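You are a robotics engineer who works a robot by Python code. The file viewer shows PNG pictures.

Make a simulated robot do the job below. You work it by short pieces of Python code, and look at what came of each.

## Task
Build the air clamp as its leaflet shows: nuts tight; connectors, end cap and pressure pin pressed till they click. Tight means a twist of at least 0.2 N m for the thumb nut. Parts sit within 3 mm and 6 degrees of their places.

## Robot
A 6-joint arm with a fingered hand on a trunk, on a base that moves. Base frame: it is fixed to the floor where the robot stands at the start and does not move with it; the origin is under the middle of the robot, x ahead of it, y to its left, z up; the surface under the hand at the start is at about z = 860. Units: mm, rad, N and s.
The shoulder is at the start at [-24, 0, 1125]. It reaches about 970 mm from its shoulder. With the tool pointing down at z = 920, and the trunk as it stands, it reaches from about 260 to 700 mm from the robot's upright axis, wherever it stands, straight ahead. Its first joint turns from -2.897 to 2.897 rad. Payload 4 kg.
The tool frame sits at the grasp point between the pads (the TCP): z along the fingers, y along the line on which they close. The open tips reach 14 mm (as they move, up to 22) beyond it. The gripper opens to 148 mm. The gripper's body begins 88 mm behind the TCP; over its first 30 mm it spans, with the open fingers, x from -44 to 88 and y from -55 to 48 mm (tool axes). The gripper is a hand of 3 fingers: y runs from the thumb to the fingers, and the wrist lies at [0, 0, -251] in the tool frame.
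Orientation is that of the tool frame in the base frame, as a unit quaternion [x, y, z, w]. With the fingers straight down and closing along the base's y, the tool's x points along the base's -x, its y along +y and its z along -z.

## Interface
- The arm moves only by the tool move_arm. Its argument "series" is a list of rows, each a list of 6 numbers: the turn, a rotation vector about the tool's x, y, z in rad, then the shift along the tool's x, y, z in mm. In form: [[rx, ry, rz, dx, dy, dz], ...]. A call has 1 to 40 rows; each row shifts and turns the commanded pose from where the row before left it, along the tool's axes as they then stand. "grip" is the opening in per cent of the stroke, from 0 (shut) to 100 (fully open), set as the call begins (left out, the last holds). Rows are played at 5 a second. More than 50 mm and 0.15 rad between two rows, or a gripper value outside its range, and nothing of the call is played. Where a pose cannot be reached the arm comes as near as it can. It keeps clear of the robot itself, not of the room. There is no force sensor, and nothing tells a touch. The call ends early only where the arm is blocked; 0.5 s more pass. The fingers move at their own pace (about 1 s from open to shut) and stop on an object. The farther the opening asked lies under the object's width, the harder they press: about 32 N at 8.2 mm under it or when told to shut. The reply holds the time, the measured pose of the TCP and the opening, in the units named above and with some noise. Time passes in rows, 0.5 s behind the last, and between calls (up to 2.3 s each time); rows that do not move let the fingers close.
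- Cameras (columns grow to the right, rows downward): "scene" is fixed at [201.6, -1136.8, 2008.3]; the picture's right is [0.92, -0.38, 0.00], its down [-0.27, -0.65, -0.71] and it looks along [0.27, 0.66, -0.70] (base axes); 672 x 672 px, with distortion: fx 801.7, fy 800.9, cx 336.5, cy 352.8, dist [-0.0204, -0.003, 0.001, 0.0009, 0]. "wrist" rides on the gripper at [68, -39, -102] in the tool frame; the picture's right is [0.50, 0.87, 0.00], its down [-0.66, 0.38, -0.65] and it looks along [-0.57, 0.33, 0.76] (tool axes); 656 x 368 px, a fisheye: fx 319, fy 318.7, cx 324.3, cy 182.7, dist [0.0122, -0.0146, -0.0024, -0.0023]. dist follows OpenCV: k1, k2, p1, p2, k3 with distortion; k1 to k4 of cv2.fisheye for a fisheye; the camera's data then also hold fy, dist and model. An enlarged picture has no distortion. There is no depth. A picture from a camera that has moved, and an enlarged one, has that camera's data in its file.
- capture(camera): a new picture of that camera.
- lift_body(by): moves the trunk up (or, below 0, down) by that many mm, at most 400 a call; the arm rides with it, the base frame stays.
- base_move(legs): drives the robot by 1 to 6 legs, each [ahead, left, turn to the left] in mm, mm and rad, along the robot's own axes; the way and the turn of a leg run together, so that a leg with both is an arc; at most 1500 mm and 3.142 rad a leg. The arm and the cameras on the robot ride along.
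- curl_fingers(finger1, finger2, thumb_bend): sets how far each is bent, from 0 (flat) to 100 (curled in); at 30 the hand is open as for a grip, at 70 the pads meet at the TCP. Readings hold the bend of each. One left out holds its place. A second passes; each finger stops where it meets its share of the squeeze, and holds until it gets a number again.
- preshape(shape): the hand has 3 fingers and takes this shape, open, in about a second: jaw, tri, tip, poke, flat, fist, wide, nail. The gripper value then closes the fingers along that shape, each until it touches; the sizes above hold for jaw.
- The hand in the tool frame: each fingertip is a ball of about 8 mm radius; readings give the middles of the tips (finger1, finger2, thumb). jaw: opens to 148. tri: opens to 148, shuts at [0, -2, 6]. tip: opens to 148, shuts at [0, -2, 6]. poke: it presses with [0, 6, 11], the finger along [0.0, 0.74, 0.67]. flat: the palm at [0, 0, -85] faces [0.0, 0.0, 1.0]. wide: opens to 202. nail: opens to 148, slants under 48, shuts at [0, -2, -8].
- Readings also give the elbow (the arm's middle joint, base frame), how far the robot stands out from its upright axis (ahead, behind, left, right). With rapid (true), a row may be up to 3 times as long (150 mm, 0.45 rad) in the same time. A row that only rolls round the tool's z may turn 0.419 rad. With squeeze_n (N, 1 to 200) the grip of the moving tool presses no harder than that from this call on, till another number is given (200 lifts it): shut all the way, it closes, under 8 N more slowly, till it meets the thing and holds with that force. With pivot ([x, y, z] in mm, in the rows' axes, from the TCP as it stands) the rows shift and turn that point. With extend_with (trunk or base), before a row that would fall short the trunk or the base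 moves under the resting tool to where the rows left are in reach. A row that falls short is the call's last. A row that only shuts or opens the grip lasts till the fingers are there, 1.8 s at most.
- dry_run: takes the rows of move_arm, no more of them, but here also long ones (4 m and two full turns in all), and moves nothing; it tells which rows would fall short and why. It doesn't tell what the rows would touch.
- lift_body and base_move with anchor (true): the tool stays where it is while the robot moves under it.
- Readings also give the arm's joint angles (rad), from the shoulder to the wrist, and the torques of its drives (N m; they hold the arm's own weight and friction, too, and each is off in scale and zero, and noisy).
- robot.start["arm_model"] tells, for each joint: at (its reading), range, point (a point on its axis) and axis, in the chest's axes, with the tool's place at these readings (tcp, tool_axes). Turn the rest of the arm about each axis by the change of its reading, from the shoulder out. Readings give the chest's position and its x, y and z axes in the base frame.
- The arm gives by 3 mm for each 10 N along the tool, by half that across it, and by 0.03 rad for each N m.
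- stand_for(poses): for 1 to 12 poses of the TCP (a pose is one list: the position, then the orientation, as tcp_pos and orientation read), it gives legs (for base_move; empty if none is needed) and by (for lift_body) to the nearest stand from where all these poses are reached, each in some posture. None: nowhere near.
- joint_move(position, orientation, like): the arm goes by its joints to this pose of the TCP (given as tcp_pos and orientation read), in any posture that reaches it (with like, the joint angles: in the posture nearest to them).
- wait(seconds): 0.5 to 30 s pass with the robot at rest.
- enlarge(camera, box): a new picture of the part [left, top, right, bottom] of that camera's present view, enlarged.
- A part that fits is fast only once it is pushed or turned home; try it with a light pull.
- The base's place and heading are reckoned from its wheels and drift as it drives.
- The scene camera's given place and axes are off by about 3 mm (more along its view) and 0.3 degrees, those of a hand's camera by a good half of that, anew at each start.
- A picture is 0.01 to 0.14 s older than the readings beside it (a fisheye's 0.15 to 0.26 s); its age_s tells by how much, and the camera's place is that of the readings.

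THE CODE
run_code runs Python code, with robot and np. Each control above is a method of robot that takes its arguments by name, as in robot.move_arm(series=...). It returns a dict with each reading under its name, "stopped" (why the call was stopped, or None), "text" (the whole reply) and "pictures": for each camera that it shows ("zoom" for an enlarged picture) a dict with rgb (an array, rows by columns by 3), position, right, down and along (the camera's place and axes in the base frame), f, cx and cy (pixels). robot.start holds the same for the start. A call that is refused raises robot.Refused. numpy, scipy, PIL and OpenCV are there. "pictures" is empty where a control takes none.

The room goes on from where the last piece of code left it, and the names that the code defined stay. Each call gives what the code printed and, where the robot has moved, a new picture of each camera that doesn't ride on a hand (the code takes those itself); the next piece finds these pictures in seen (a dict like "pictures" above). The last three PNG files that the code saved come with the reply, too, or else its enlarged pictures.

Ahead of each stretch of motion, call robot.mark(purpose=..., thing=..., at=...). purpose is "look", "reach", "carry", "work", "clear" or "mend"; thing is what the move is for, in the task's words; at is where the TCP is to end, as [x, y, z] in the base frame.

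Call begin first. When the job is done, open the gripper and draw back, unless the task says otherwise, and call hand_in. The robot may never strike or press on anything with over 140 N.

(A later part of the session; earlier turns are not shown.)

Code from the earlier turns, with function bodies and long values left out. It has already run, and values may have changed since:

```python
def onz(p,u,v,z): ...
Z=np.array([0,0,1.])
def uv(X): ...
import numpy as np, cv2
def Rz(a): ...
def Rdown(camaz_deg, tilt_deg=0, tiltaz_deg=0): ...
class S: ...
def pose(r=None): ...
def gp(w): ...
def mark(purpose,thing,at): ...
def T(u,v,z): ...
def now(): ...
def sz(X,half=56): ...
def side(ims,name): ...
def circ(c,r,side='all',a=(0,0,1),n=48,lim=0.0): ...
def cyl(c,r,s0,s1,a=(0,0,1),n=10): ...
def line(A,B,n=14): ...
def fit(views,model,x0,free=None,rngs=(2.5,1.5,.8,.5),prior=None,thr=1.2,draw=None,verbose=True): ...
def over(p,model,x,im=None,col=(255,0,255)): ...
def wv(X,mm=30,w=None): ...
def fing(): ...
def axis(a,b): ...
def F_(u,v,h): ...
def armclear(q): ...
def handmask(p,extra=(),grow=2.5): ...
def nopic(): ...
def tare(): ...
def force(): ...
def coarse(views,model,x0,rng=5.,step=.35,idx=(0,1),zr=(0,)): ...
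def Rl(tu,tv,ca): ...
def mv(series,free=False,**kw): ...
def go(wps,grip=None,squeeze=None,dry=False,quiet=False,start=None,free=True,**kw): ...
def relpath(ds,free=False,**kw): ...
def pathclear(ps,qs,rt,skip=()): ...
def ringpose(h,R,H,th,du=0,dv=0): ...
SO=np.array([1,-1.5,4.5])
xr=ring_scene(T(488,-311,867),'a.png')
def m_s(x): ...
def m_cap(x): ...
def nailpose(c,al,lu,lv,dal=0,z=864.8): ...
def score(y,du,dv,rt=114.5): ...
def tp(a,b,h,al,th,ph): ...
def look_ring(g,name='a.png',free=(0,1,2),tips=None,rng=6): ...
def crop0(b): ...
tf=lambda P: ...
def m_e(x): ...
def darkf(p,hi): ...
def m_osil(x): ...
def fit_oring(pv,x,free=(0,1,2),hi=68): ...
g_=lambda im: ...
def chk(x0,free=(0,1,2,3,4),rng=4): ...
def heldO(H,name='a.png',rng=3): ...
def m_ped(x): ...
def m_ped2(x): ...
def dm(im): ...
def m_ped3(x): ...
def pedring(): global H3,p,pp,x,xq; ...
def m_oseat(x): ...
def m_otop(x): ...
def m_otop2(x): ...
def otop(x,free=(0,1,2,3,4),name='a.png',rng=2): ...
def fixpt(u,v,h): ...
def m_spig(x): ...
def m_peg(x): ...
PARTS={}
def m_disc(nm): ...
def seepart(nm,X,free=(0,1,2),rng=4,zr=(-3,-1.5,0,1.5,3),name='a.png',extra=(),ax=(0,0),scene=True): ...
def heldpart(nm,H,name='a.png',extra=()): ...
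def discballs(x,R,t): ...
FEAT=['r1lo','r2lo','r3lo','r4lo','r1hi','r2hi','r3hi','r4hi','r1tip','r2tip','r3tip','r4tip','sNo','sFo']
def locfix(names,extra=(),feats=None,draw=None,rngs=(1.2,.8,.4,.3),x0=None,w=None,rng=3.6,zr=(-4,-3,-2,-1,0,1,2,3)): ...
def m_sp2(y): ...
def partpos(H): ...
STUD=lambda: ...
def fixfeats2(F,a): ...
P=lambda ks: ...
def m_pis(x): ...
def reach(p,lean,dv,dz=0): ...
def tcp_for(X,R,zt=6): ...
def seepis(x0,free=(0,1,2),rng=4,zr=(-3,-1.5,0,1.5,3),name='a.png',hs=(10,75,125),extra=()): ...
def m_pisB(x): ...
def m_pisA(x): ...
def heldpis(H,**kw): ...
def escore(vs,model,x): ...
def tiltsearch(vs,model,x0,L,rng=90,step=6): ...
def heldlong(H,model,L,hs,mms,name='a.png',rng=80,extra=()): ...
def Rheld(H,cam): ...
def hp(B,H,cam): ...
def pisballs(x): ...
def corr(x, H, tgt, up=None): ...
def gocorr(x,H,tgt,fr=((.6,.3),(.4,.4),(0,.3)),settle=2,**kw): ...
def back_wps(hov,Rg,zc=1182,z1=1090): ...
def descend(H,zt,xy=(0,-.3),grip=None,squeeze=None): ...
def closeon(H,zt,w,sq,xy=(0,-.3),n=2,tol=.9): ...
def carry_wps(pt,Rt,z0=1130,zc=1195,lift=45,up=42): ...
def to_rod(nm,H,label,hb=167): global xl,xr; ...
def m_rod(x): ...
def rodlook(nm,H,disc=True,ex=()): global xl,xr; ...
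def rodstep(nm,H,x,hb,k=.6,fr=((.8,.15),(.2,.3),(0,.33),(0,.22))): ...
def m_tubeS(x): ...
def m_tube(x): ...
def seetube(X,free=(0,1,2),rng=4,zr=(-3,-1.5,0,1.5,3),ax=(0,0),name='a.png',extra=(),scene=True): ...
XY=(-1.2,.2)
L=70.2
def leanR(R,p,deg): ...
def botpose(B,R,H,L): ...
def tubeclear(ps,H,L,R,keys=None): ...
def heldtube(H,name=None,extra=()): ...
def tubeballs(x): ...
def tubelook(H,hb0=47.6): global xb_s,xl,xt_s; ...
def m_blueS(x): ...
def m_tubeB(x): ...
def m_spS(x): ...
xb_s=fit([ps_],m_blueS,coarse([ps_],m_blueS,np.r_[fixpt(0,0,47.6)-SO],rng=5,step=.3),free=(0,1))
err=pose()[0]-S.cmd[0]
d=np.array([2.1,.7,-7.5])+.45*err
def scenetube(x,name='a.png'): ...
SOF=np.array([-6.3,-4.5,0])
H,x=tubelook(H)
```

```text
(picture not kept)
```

```python
mark('clear','grey tube',S.cmd[0])
mv([[0]*6]*2,grip=gp(69),squeeze_n=20);force();fing()
H_,vs,x=seetube(fixpt(0,0,72.2),free=range(5),rng=2,name=None);eb=tubeballs(x)
xl=locfix(FEAT,extra=eb+[(F_(0,0,h),9) for h in range(30,158,5)])
print('tube top h %.1f'%(x[2]-xl[2]),(x[:3]-fixpt(0,0,72))[:2].round(2),x[3:5],xl[4:6])
side([sz(fixpt(0,0,25)-SO,30),g_(over(vs[0],m_tube,x))],'a.png');nopic()
```

```text
force on hand [0.7 0.5 1.9] moment [-0.09  0.09  0.  ]
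tips [[37.0, 21.3, 6.4], [-37.0, 20.6, 4.5], [0.3, -43.1, 5.4]] centre [ 0.2 -0.4  5.4] r 42.7 w 69.7 [52.0, 52.0, 51.0]
fit [706.8, 374.12, 964.64, -3.12, -0.5] sd [0.01, 0.01, 0.02, 0.27, 0.25] n 390 / 554 inl 387 med 0.039
in tool [-2.37 -0.    4.44] [0.007, -0.002, -1.0] t 309.0
fit [707.17, 374.62, 893.11, 12.19, 0.92, -2.08] sd [0.01, 0.01, 0.02, 0.0, 0.11, 0.09] n 130 / 390 inl 129 med 0.015
[('r1lo', 24), ('r2lo', 8), ('r3lo', 4), ('r1hi', 16), ('r3hi', 19), ('r4hi', 10), ('r1tip', 19), ('r3tip', 11), ('r4tip', 10), ('sNo', 3)]
tube top h 71.5 [-0.22 -0.43] [-3.12 -0.5 ] [ 0.92 -2.08]
at 309 s; pictures: scene, a.png, n.png
```

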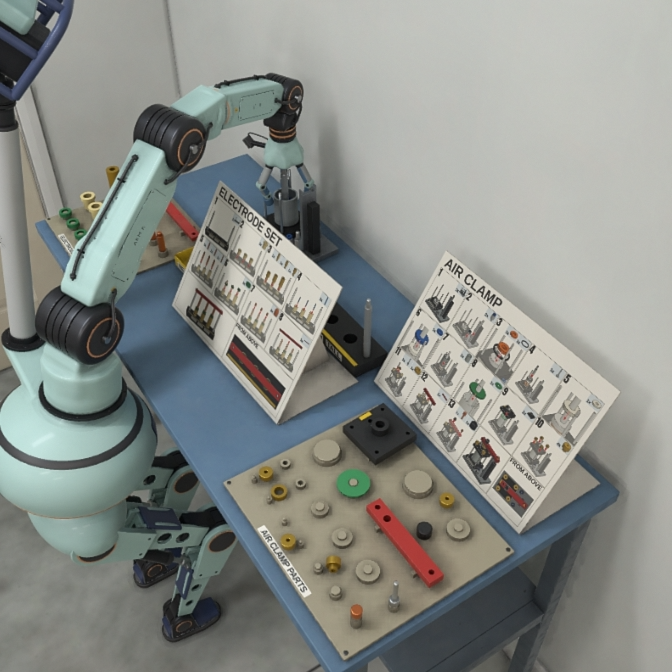

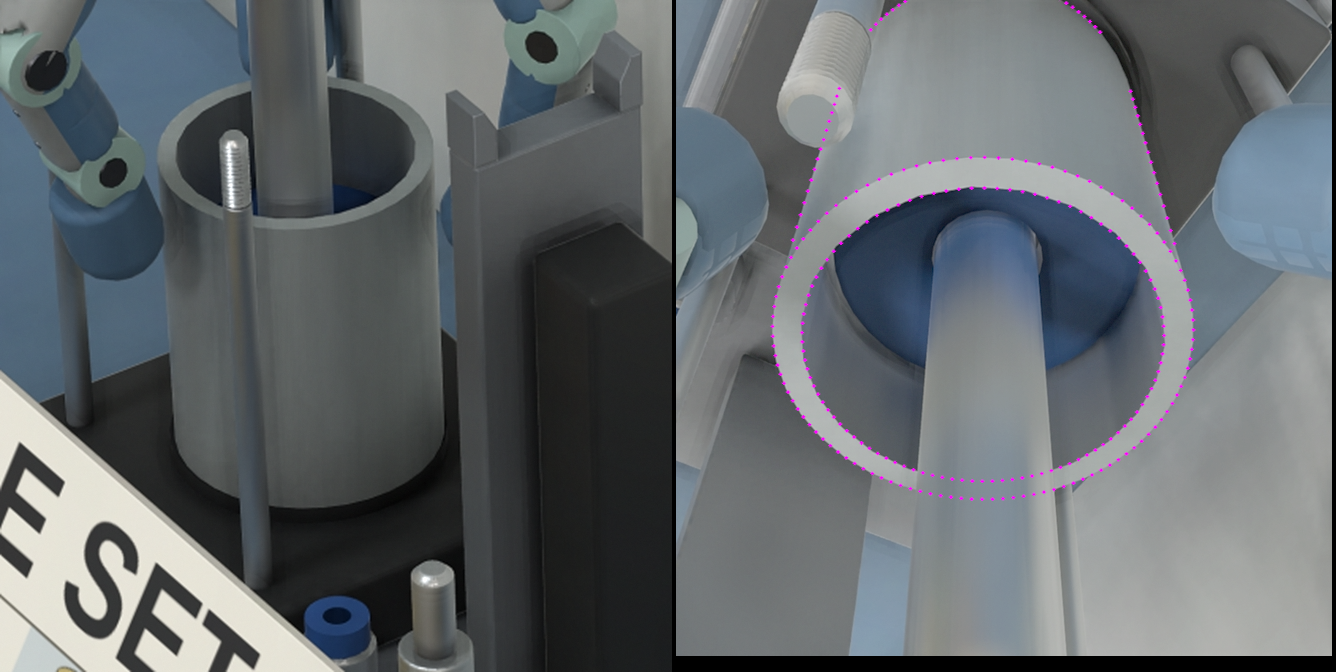

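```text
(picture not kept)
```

```python
nm='green'
Rg=Rdown(134);hov=np.array(PARTS[nm][:3])+Z*48+np.array([-2,-2,0]); wps=back_wps(hov,Rg); ps,qs=go(wps,dry=True,blend=25);pathclear(ps,qs,42.7)
for p_,R_ in wps: print(uv(p_),p_[2].round())
m_=min(armclear(q) for q in qs);print(m_);assert m_>25
mark('reach','green disc',hov)
go(wps,blend=25);now();tare()
H,pv,x=seepart(nm,PARTS[nm][:3]+np.array([-2,-2,0]),rng=5);print(x)
```

```text
ik err 0.0 margins [1.75, 1.35, 0.81, 2.67, 0.37, 1.75] end [1.1, 0.5, 0.0, 1.49, 0.19, 1.07, -1.25] rows 27
every row is in reach
min clear (-0.2, 'r4', 'f2') at row 0 of 27 | leaflet 43.7 at 11
[764.54 236.66] 1090.0
[720.17 210.56] 1125.0
[610.  60.] 1182.0
[ 550. -330.] 1185.0
[ 475.36 -459.44] 1065.0
[ 462.19 -482.28] 982.0
[ 462.19 -482.28] 928.0
43.7
at [ 546.5 -389.3  924.6] err [ 2.1 -2.2 -2.9] rot err [3.0, -2.0, -3.0] cmd err [ 0.1 -0.1 -0.1] w 69.5 t 314.9
fit [546.29, -386.41, 879.6, 0.0, 0.0] sd [0.01, 0.01, 0.02] n 205 / 205 inl 205 med 0.021
in tool [ 3.01  0.53 45.21] [0.003, 0.003, -1.0] t 315.4
[ 546.29 -386.41  879.6     0.      0.  ]
at 315 s; pictures: scene, a.png, n.png
```

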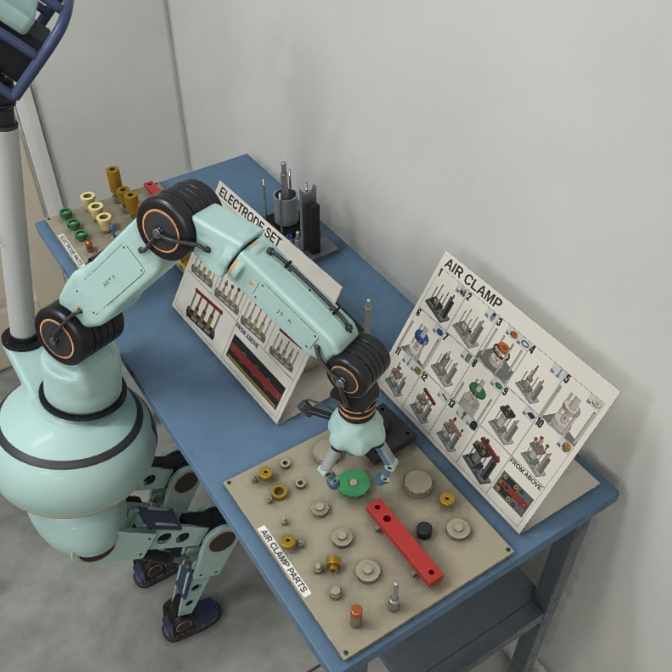

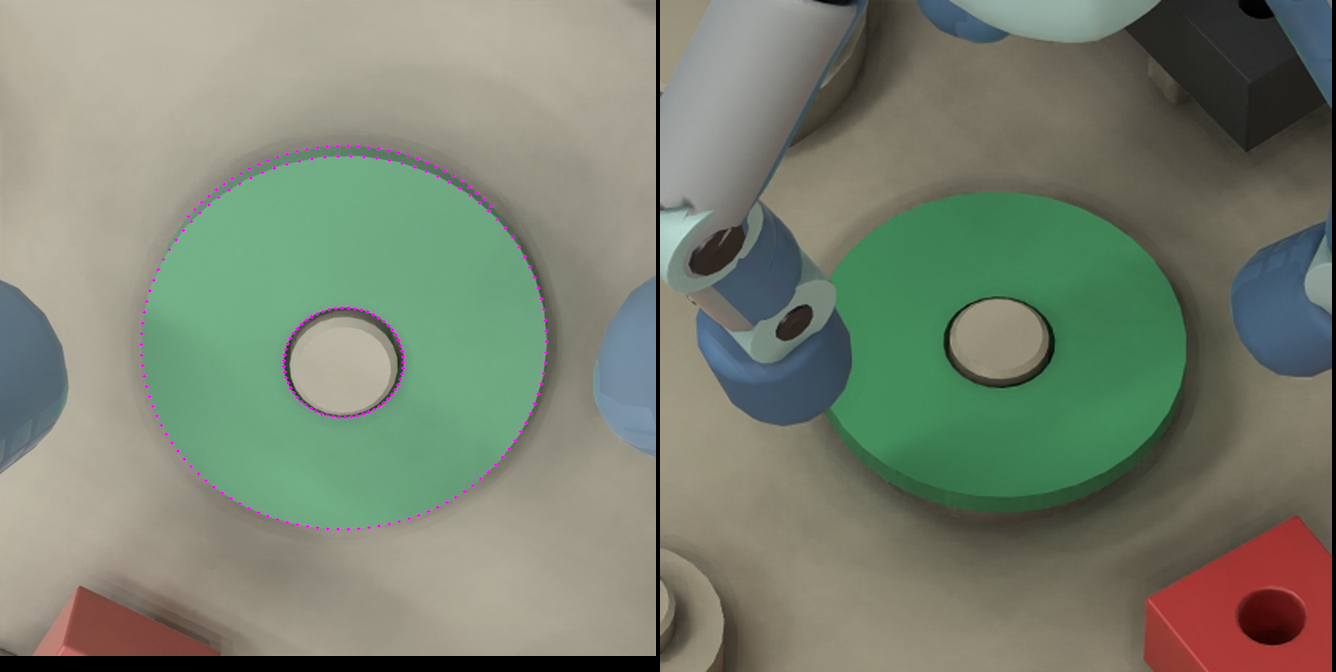

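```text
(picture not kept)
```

```python
def descend2(H,zt,xy=XY,k=.75,grip=None,squeeze=None):
    e=S.cmd[1].T@(pose()[0]-S.cmd[0]);d=H[0]-np.array([*xy,zt])+k*e
    return mv([[0,0,0]+list(d*[a_,a_,b_]) for a_,b_ in ((.45,.17),(.4,.28),(.15,.28),(0,.18),(0,.09),(0,0),(0,0))],grip=grip,squeeze_n=squeeze)
mark('reach','green disc',x[:3]+Z*4.2)
descend2(H,4.6); H,pv,x=seepart(nm,x[:3]);force();fing();print(pose()[0]-S.cmd[0])
```

```text
fit [545.7, -385.49, 879.89, 0.0, 0.0] sd [0.01, 0.01, 0.02] n 201 / 205 inl 191 med 0.028
in tool [-1.83 -1.7   4.41] [-0.0, 0.002, -1.0] t 316.8
force on hand [ 0.5 -0.3  0.2] moment [ 0.08  0.08 -0.03]
tips [[37.0, 21.3, 6.4], [-37.0, 20.6, 4.5], [0.3, -43.1, 5.4]] centre [ 0.2 -0.4  5.4] r 42.7 w 69.5 [52.0, 52.0, 51.0]
[ 1.7   1.54 -0.54]
at 317 s; pictures: scene, a.png, n.png
```

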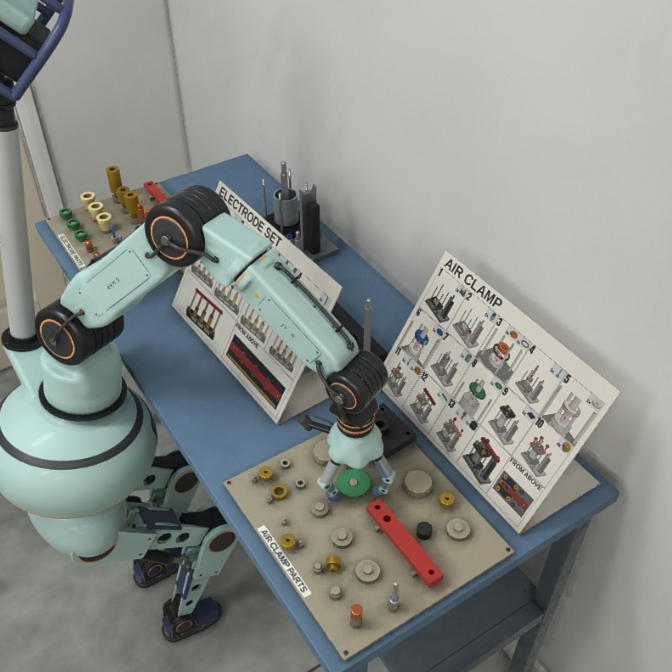

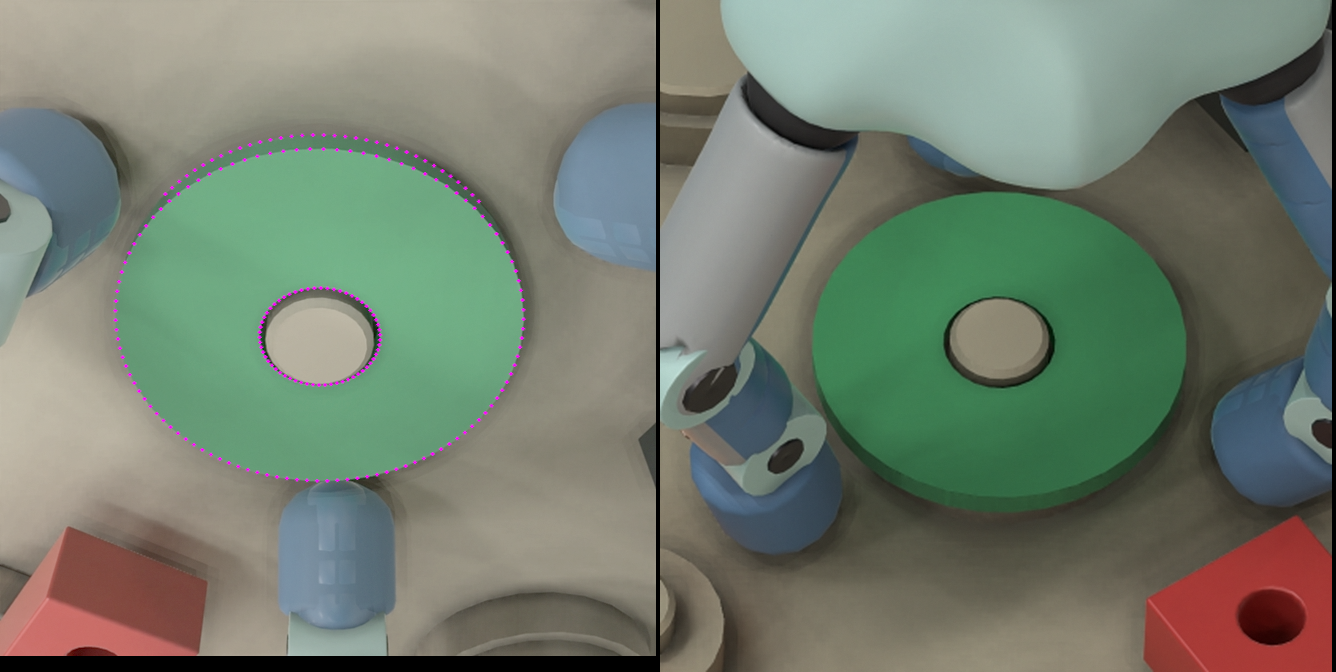

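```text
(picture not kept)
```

```python
closeon(H,3.4,2*28.83-4.3,3.2,xy=XY); H,pv,x=seepart(nm,x[:3],free=range(5),rng=2);force()
```

```text
tips [[29.2, 17.8, 5.3], [-30.6, 18.0, 5.0], [-0.1, -34.1, 4.6]] centre [-0.8  0.5  5. ] r 34.6 w 56.9 [56.0, 55.0, 55.0]
fit [546.44, -386.08, 879.24, -2.16, 1.58] sd [0.01, 0.01, 0.02, 0.52, 0.54] n 170 / 205 inl 170 med 0.020
in tool [-1.21  1.17  3.56] [0.003, 0.001, -1.0] t 317.9
force on hand [ 0.1 -0.6 -0.2] moment [ 0.14  0.04 -0.05]
at 318 s; pictures: scene, a.png, n.png
```

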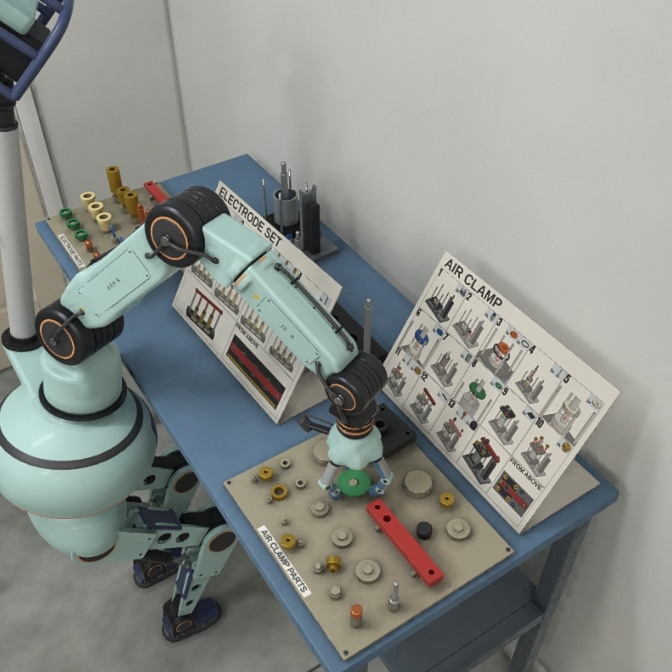

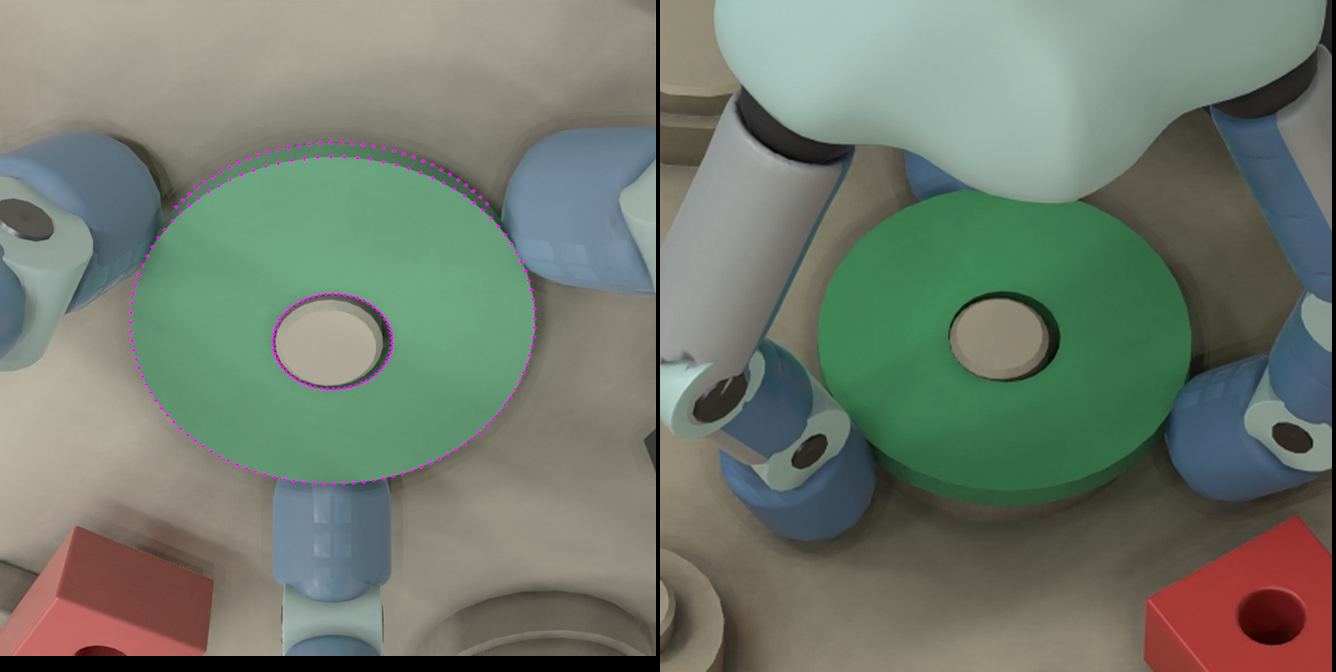

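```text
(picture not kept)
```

```python
mark('carry','green disc',S.cmd[0]+Z*40)
relpath([Z*2,Z*4,Z*8,Z*12,Z*10,Z*4,Z*0,Z*0]);fing()
H,pv,x=heldpart(nm,H)
```

```text
at [545.0, -382.7, 923.8] w 54.4 t 319.6
tips [[29.2, 17.8, 5.3], [-29.7, 17.8, 6.0], [0.3, -35.1, 6.1]] centre [-0.2 -0.5  5.8] r 34.6 w 54.4 [56.0, 55.0, 55.0]
fit [546.64, -383.53, 920.11, 5.63, -14.22] sd [0.01, 0.02, 0.03, 0.63, 0.65] n 170 / 205 inl 169 med 0.023
in tool [-1.21  1.37  3.7 ] [-0.013, 0.006, -1.0] t 319.6
at 320 s; pictures: scene, a.png, n.png
```

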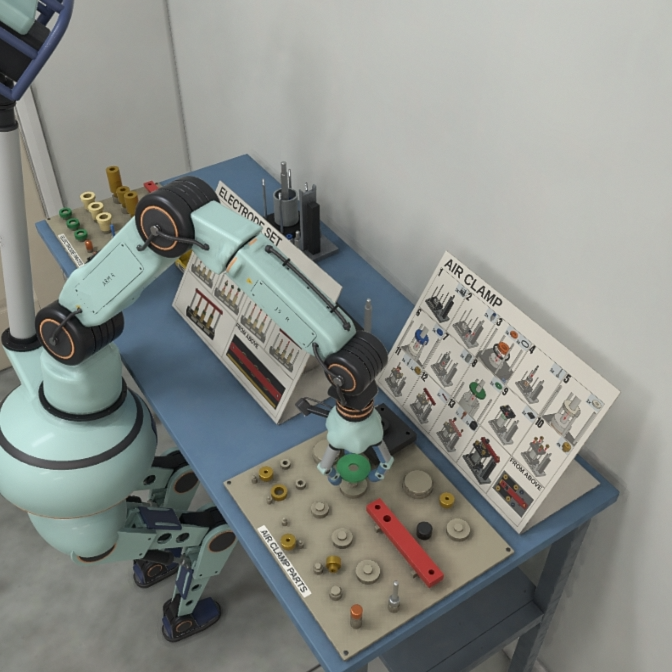

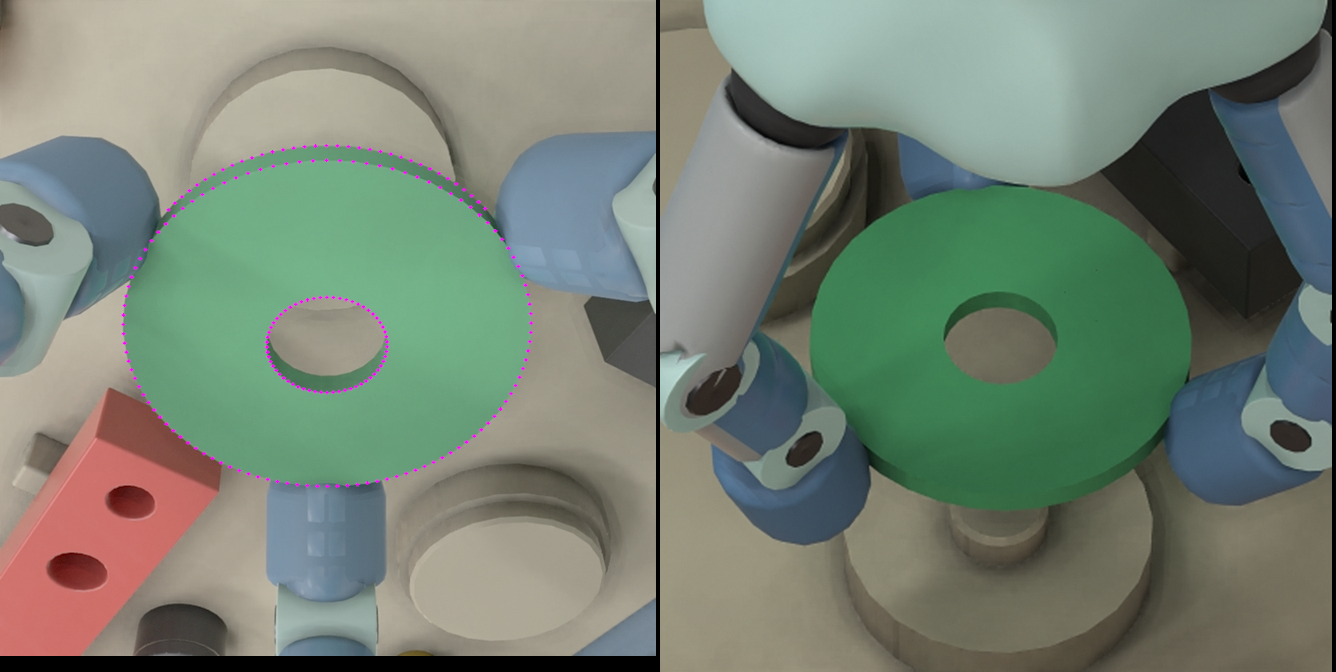

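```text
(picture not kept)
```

```python
TB=lambda:[(fixpt(26.5*np.cos(t),26.5*np.sin(t),h),4.5) for h in np.arange(4,70,4.4) for t in np.arange(0,6.28,.17)]
t=PARTS[nm][5];Rt=Rl(0,0,120);pt,_=ringpose(167,Rt,H,t)
wps=carry_wps(pt,Rt,lift=30)
ps,qs=go(wps,dry=True,step=42,acc=13,blend=30);pathclear(ps,qs,35)
assert min(armclear(q) for q in qs)>25
mark('carry','green disc',pt)
go(wps,step=42,acc=13,blend=30);now();fing();tare()
H,x=rodlook(nm,H,disc=False,ex=TB());print(xr)
```

```text
ik err 0.0 margins [1.75, 1.36, 0.83, 2.67, 0.34, 1.75] end [-0.43, 0.54, 0.0, 0.86, -0.08, 1.56, 0.39] rows 27
every row is in reach
min clear (22.7, 'rod', 'f2') at row 27 of 27 | leaflet 57.2 at 10
at [ 706.2  375.5 1069.9] err [ 1.3 -0.   1.7] rot err [3.0, 3.0, 2.0] cmd err [ 0.2 -0.   0.2] w 54.3 t 325.5
tips [[29.2, 17.8, 5.3], [-29.7, 17.8, 6.0], [0.0, -34.0, 6.4]] centre [-0.2  0.3  5.9] r 34.3 w 54.3 [56.0, 56.0, 55.0]
fit [708.1, 374.63, 1066.49, 14.26, -20.08] sd [0.01, 0.01, 0.02, 0.52, 0.54] n 168 / 205 inl 167 med 0.020
in tool [-1.28  1.67  3.5 ] [-0.017, 0.009, -1.0] t 326.0
fit [707.26, 375.17, 893.75, 12.11, 0.77, -0.38] sd [0.01, 0.01, 0.03, 0.01, 0.11, 0.21] n 144 / 310 inl 134 med 0.019
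[('r2lo', 24), ('r3lo', 21), ('r2hi', 20), ('r3hi', 9), ('r2tip', 34), ('r4tip', 7), ('sNo', 23)]
fit [706.46, 375.56, 911.35, 1.51, 2.25] sd [0.11, 0.11, 0.08, 2.12, 2.33] n 32 / 360 inl 29 med 0.026
rod base off [-0.8   0.41 -0.  ] washer bottom h 168.8 off rod [ 1.38 -1.17]
[706.46 375.56 911.35   1.51   2.25]
at 326 s; pictures: scene, a.png, n.png
```

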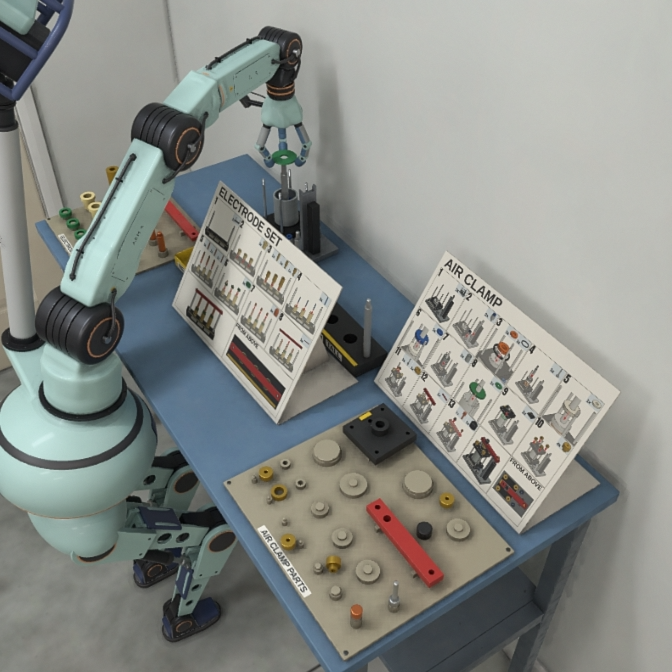

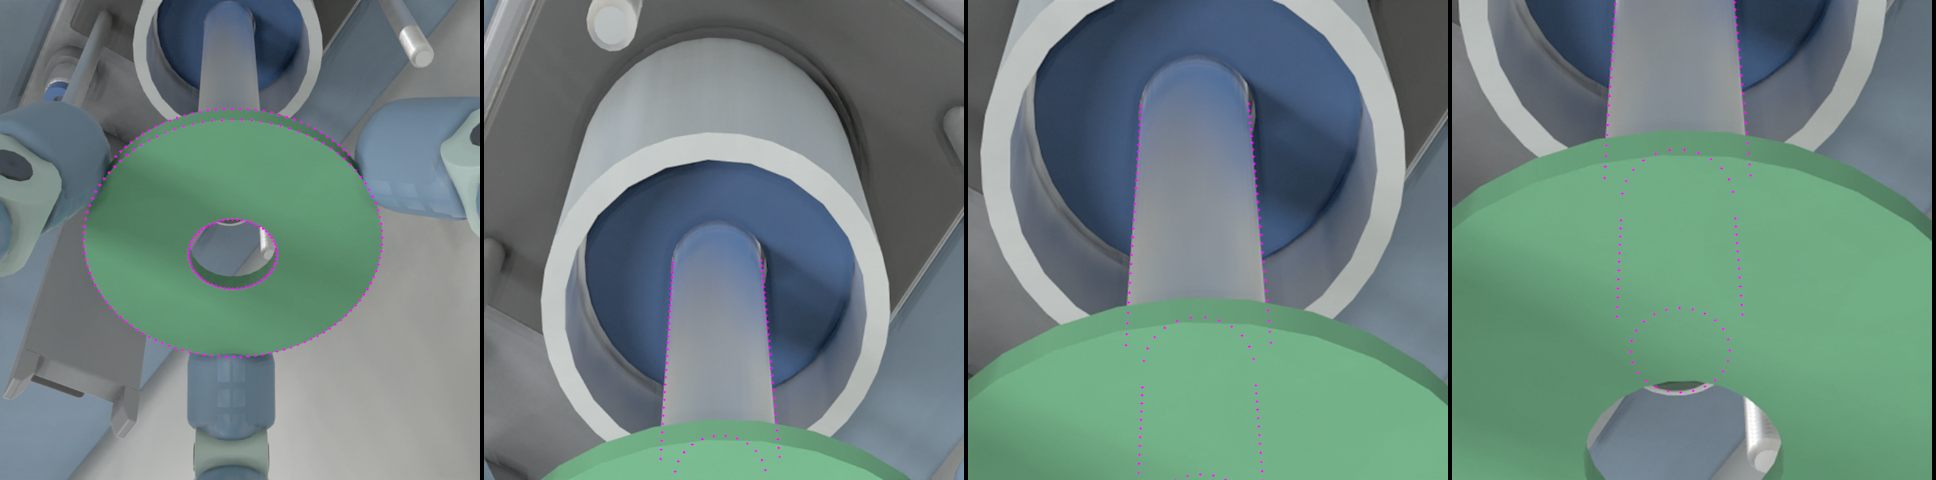

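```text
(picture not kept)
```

```python
mark('carry','green disc',F_(0,0,143))
rodstep(nm,H,x,134.5); H,x=rodlook(nm,H,disc=False,ex=TB());force();print(xr,pose()[0]-S.cmd[0])
```

```text
at [704.9, 377.7, 1034.9] t 327.2
fit [706.86, 376.71, 1031.34, -1.67, 2.57] sd [0.01, 0.02, 0.03, 0.6, 0.61] n 151 / 205 inl 149 med 0.023
in tool [-1.33  1.66  3.6 ] [-0.016, 0.009, -1.0] t 327.2
fit [707.38, 374.46, 893.79, 12.29, 1.26, -0.84] sd [0.01, 0.01, 0.04, 0.01, 0.09, 0.19] n 124 / 366 inl 121 med 0.017
[('r2lo', 24), ('r3lo', 15), ('r1hi', 20), ('r2hi', 19), ('r1tip', 20), ('r2tip', 1), ('sNo', 19)]
fit [705.76, 375.79, 911.39, -0.84, -0.32] sd [0.17, 0.19, 0.1, 1.89, 1.82] n 25 / 360 inl 25 med 0.033
rod base off [-1.61  1.34 -0.  ] washer bottom h 133.6 off rod [1.21 0.95]
force on hand [-0.1 -0.3 -0.5] moment [ 0.05 -0.07 -0.07]
[705.76 375.79 911.39  -0.84  -0.32] [ 0.65  0.92 -0.11]
at 327 s; pictures: scene, a.png, n.png
```

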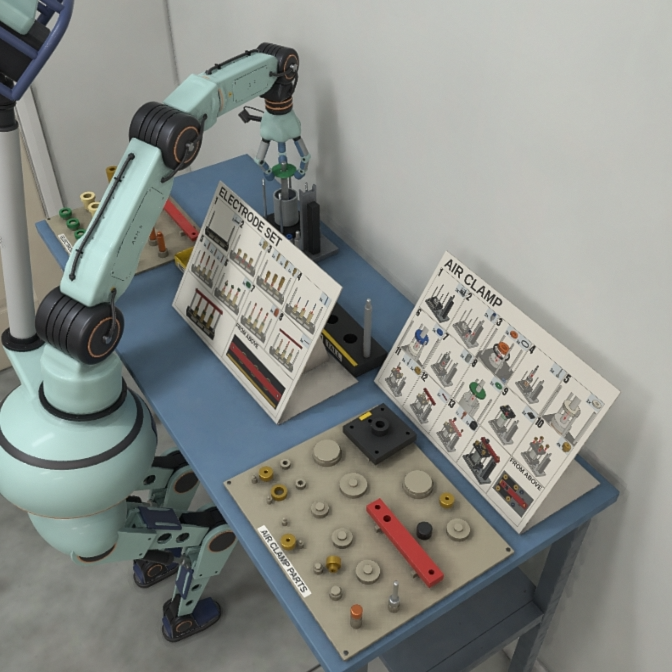

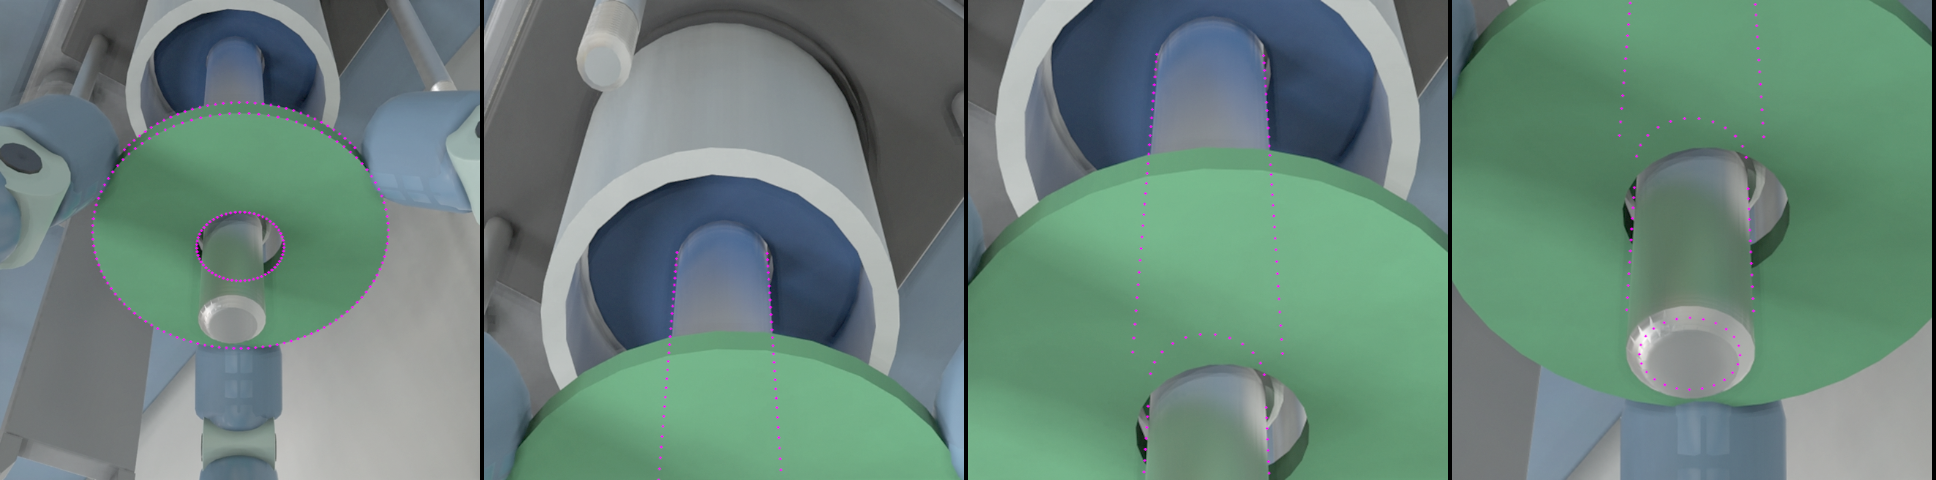

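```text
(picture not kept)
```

```python
def m_top(x):
    c=x[:3];return [circ(c,4.6,'all',n=40),cyl(c,6,-12,-2,n=8),circ(c-Z*1.4,6,'far',n=24,lim=.2)]
def rodtop(name='b.png',X=None):
    X=fixpt(0,0,158.1) if X is None else X
    v=handmask(wv(X,mm=14),(),grow=0);x0=coarse([v],m_top,np.r_[X],rng=2.5,step=.2);xt=fit([v],m_top,x0,rngs=(.6,.4,.3),prior=lambda y:[(y[2]-X[2])*.3])
    if name: side([g_(over(v,m_top,xt))],name)
    nopic();print('rod top off axis',(xt-X).round(2));return xt
xt=rodtop();print((x[:3]-xt).round(2))
```

```text
fit [706.65, 374.73, 1051.88] sd [0.03, 0.04, 0.05] n 30 / 68 inl 28 med 0.011
rod top off axis [-0.59  0.46 -0.02]
[  0.21   1.98 -20.53]
at 327 s; pictures: b.png, n.png
```

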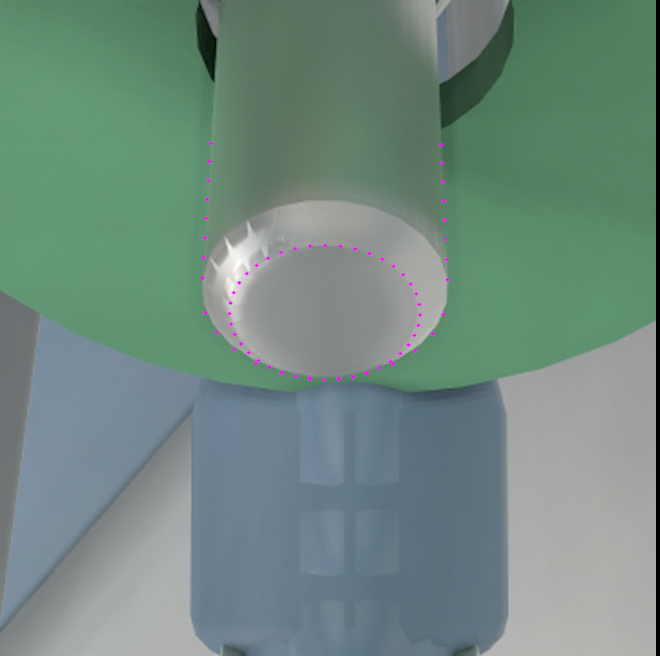

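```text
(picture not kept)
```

```python
relpath([np.array([.1,-2.3,-1.2]),np.array([0,0,-1.3]),np.array([0,.4,-.8]),Z*0,Z*0]);force()
H,pv,x=heldpart(nm,H,name=None);xt=rodtop();print((x[:3]-xt).round(2),x[3:5],pose()[0]-S.cmd[0])
```

```text
at [704.4, 377.8, 1032.2] w 54.3 t 328.4
force on hand [-0.6 -0.1  0.4] moment [-0.07 -0.11 -0.05]
fit [706.37, 376.83, 1028.71, -2.86, 4.72] sd [0.01, 0.01, 0.03, 0.56, 0.57] n 152 / 205 inl 151 med 0.021
in tool [-1.3   1.67  3.54] [-0.016, 0.009, -1.0] t 328.4
fit [707.02, 375.86, 1051.89] sd [0.05, 0.06, 0.07] n 15 / 68 inl 14 med 0.010
rod top off axis [-0.22  1.6  -0.  ]
[ -0.65   0.97 -23.18] [-2.86  4.72] [0.05 2.92 0.49]
at 328 s; pictures: scene, b.png, n.png
```

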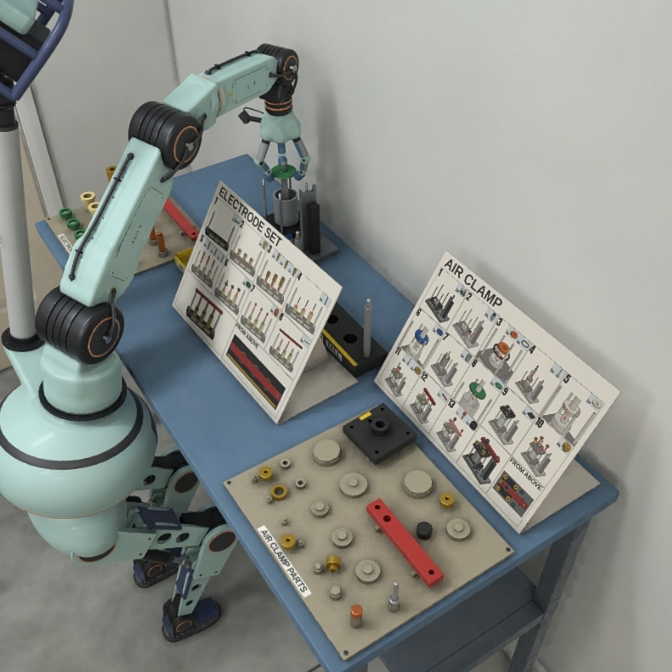

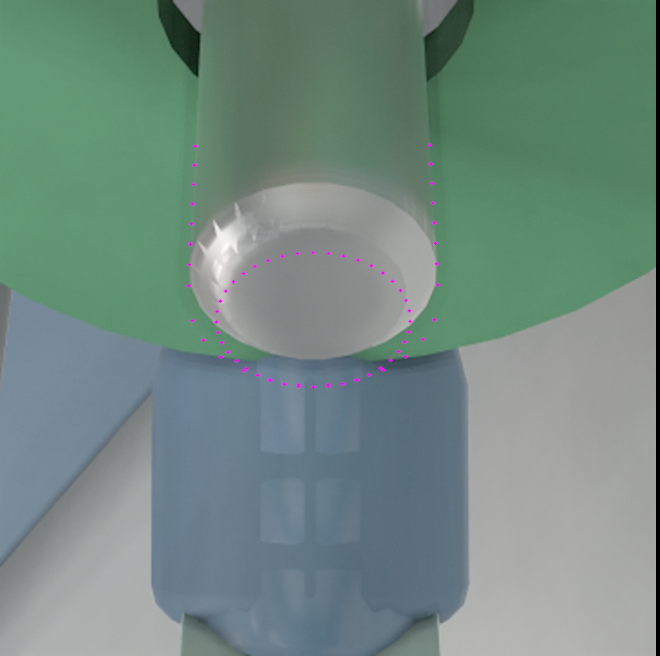

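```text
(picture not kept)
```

```python
mark('carry','green disc',S.cmd[0]-Z*54)
r=relpath([-Z*2.5,-Z*3,np.array([0,.4,-4]),np.array([0,.4,-8]),-Z*12,-Z*11,-Z*8,-Z*4,-Z*1.5,Z*0,Z*0]);force();fing()
H,pv,x=heldpart(nm,H);print('bottom h',x[2]-4-xl[2])
```

```text
at [705.8, 375.9, 979.8] w 54.3 t 330.7
force on hand [ 0.1 -0.6 -0.3] moment [0.11 0.   0.01]
tips [[29.2, 17.8, 5.3], [-29.8, 16.5, 6.3], [0.0, -34.0, 6.4]] centre [0.1 0.1 6. ] r 34.1 w 54.3 [56.0, 56.0, 55.0]
fit [707.68, 374.96, 976.41, -1.82, 2.99] sd [0.02, 0.02, 0.03, 0.71, 0.73] n 144 / 205 inl 135 med 0.027
in tool [-1.25  1.59  3.44] [-0.017, 0.011, -1.0] t 330.7
bottom h 78.61235219223863
at 331 s; pictures: scene, a.png, n.png
```

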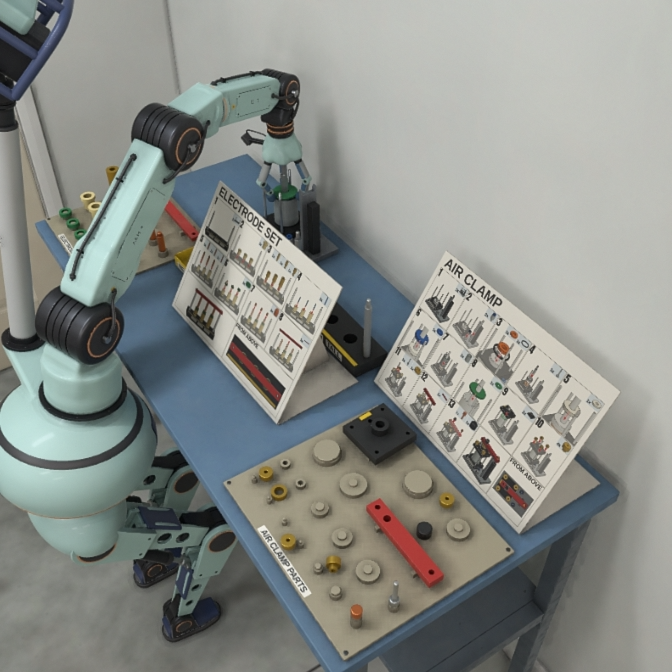

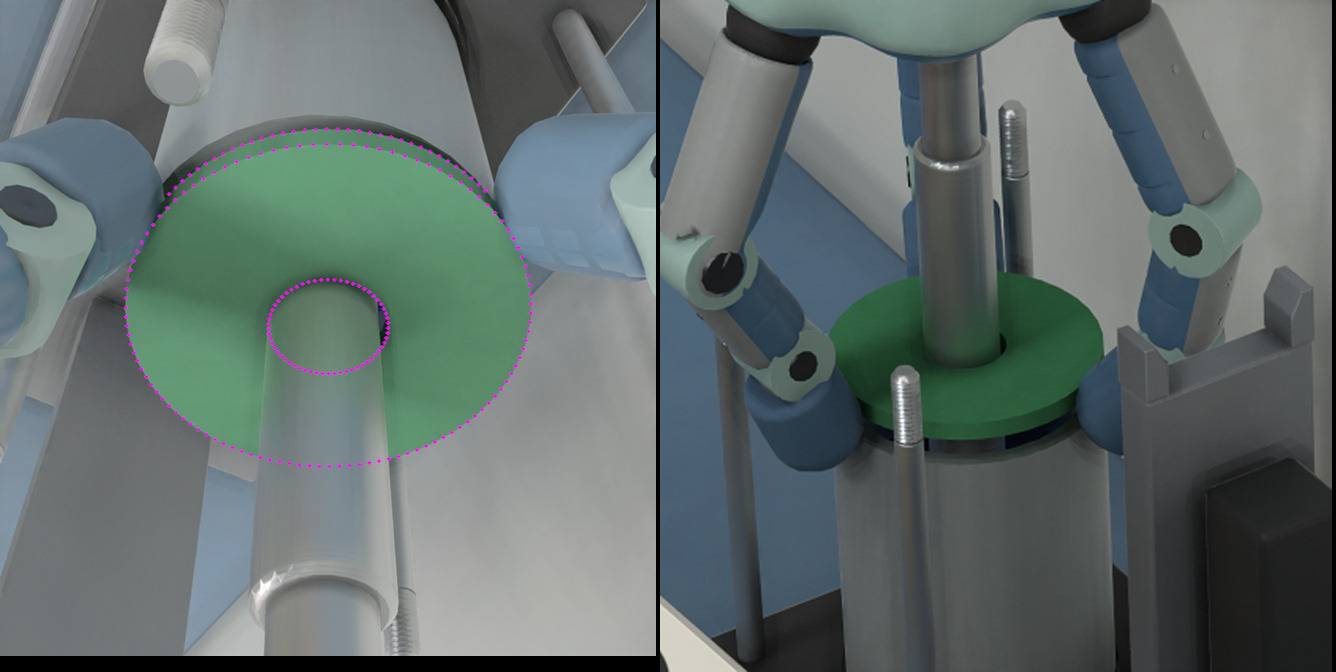

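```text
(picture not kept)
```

```python
def release_up(label,w,z1=1090,sq=20,n0=2):
    p_,R_=S.cmd;dz=z1-p_[2];mark('clear',label,np.r_[p_[:2],z1])
    fr=np.array([.06,.14,.22,.24,.2,.1,.04]) if dz>60 else np.array([.12,.28,.32,.2,.08])
    return mv([[0]*6]*n0+[[0,0,0]+list(R_.T@Z*dz*f_) for f_ in fr],grip=gp(w),squeeze_n=sq)
release_up('green disc',68,z1=1085)
im=sz(T(559,-421,896)-SO,62)
x0=np.r_[T(559,-421,896)-SO,10.3,47.65,3.37,4.2]
def m_capS(x):
    Rf=Rz(np.radians(x[3]));F=lambda u,v,h=0:x[:3]+Rf@np.array([u,v,h],float);b=x[4];t,hb,rb,ri=x[7:11]
    return m_cap(x)+[line(F(-b,-b),F(b,-b),30),circ(F(-36,-36),x[5],n=20),line(F(-b,-b,-t),F(b,-b,-t),30),line(F(-b,-b,-t),F(-b,b,-t),30),circ(F(0,0,hb),rb,n=50),circ(F(0,0,hb),ri,n=40),circ(F(0,0,0),rb,'near',n=40)]
x0=np.r_[x0,16,12,15,8.6];x0=coarse([im],m_capS,x0,rng=4,step=.5)
xc=fit([im],m_capS,x0,free=(0,1,3,4,5,6,7,8,9,10));print(xc.round(2),xc[:3]+SO)
side([g_(over(im,m_capS,xc)),sz(fixpt(0,0,80)-SO,40)],'a.png');nopic()
sc=seen['scene'] if 'scene' in seen else None
for nme,(u_,v_,z_) in dict(bl=(376,382,863),br=(520,530,863),tl=(446,253,1124),tr=(619,392,1124)).items():
    print(nme,uv(onz(sc,u_,v_,z_-SO[2])+SO))
```

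```text
fit [630.27, -306.29, 891.5, 14.42, 47.64, 3.68, 4.55, 17.45, 16.31, 15.86, 8.49] sd [0.01, 0.01, 0.02, 0.01, 0.02, 0.07, 0.04, 0.03, 0.02, 0.02] n 384 / 390 inl 343 med 0.050
[ 630.27 -306.29  891.5    14.42   47.64    3.68    4.55   17.45   16.31   15.86    8.49] [ 631.27 -307.79  896.  ]
bl [ 644.87 -295.23]
br [ 649.54 -703.49]
tl [ 785.57 -299.42]
tr [ 788.41 -708.12]
at 334 s; pictures: scene, a.png, n.png
```

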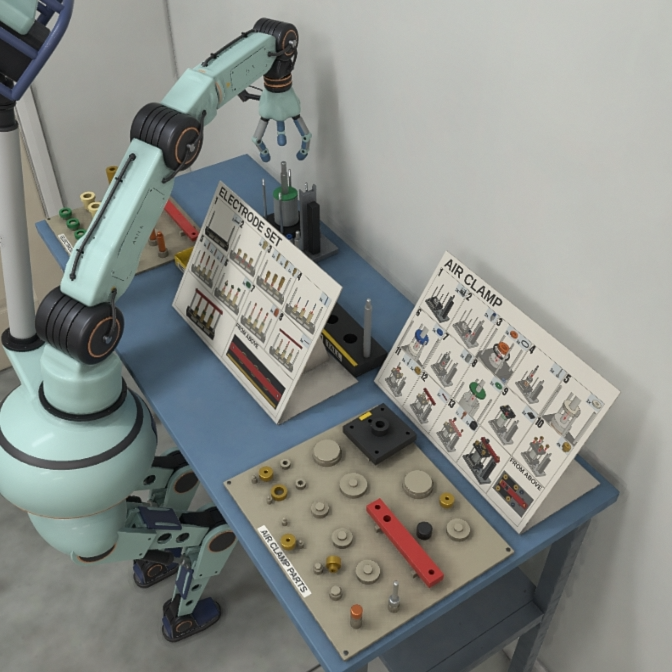

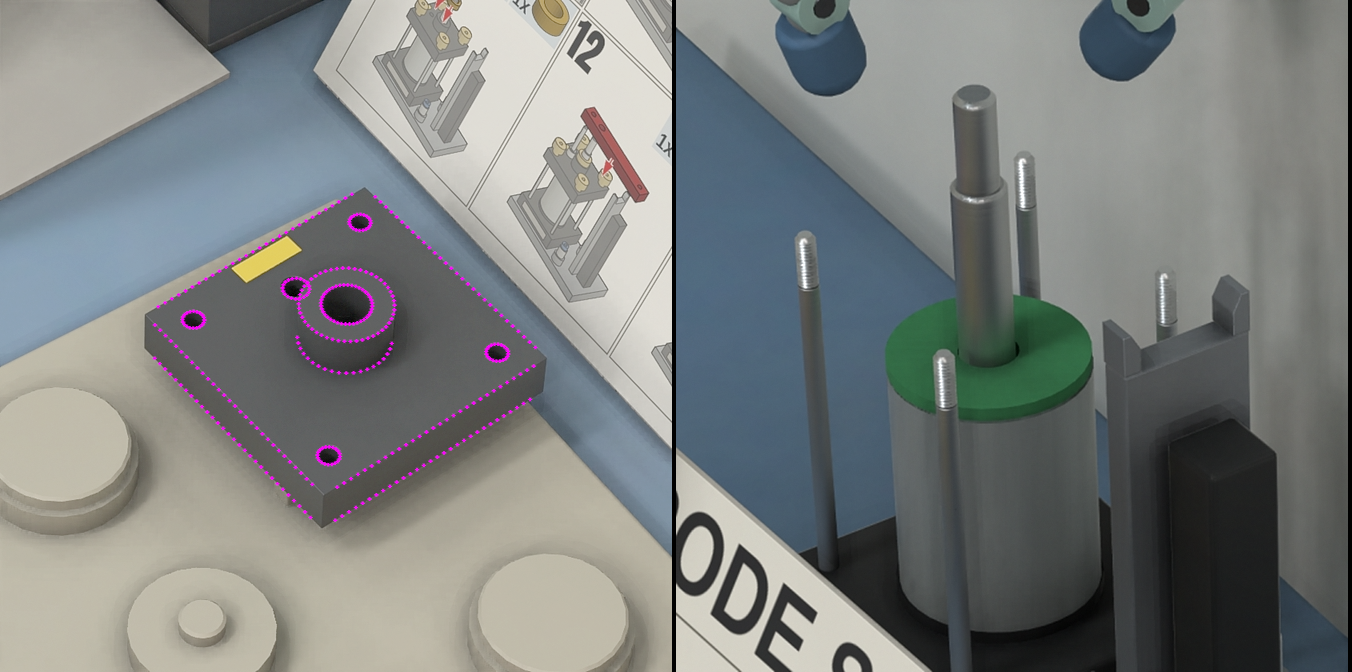

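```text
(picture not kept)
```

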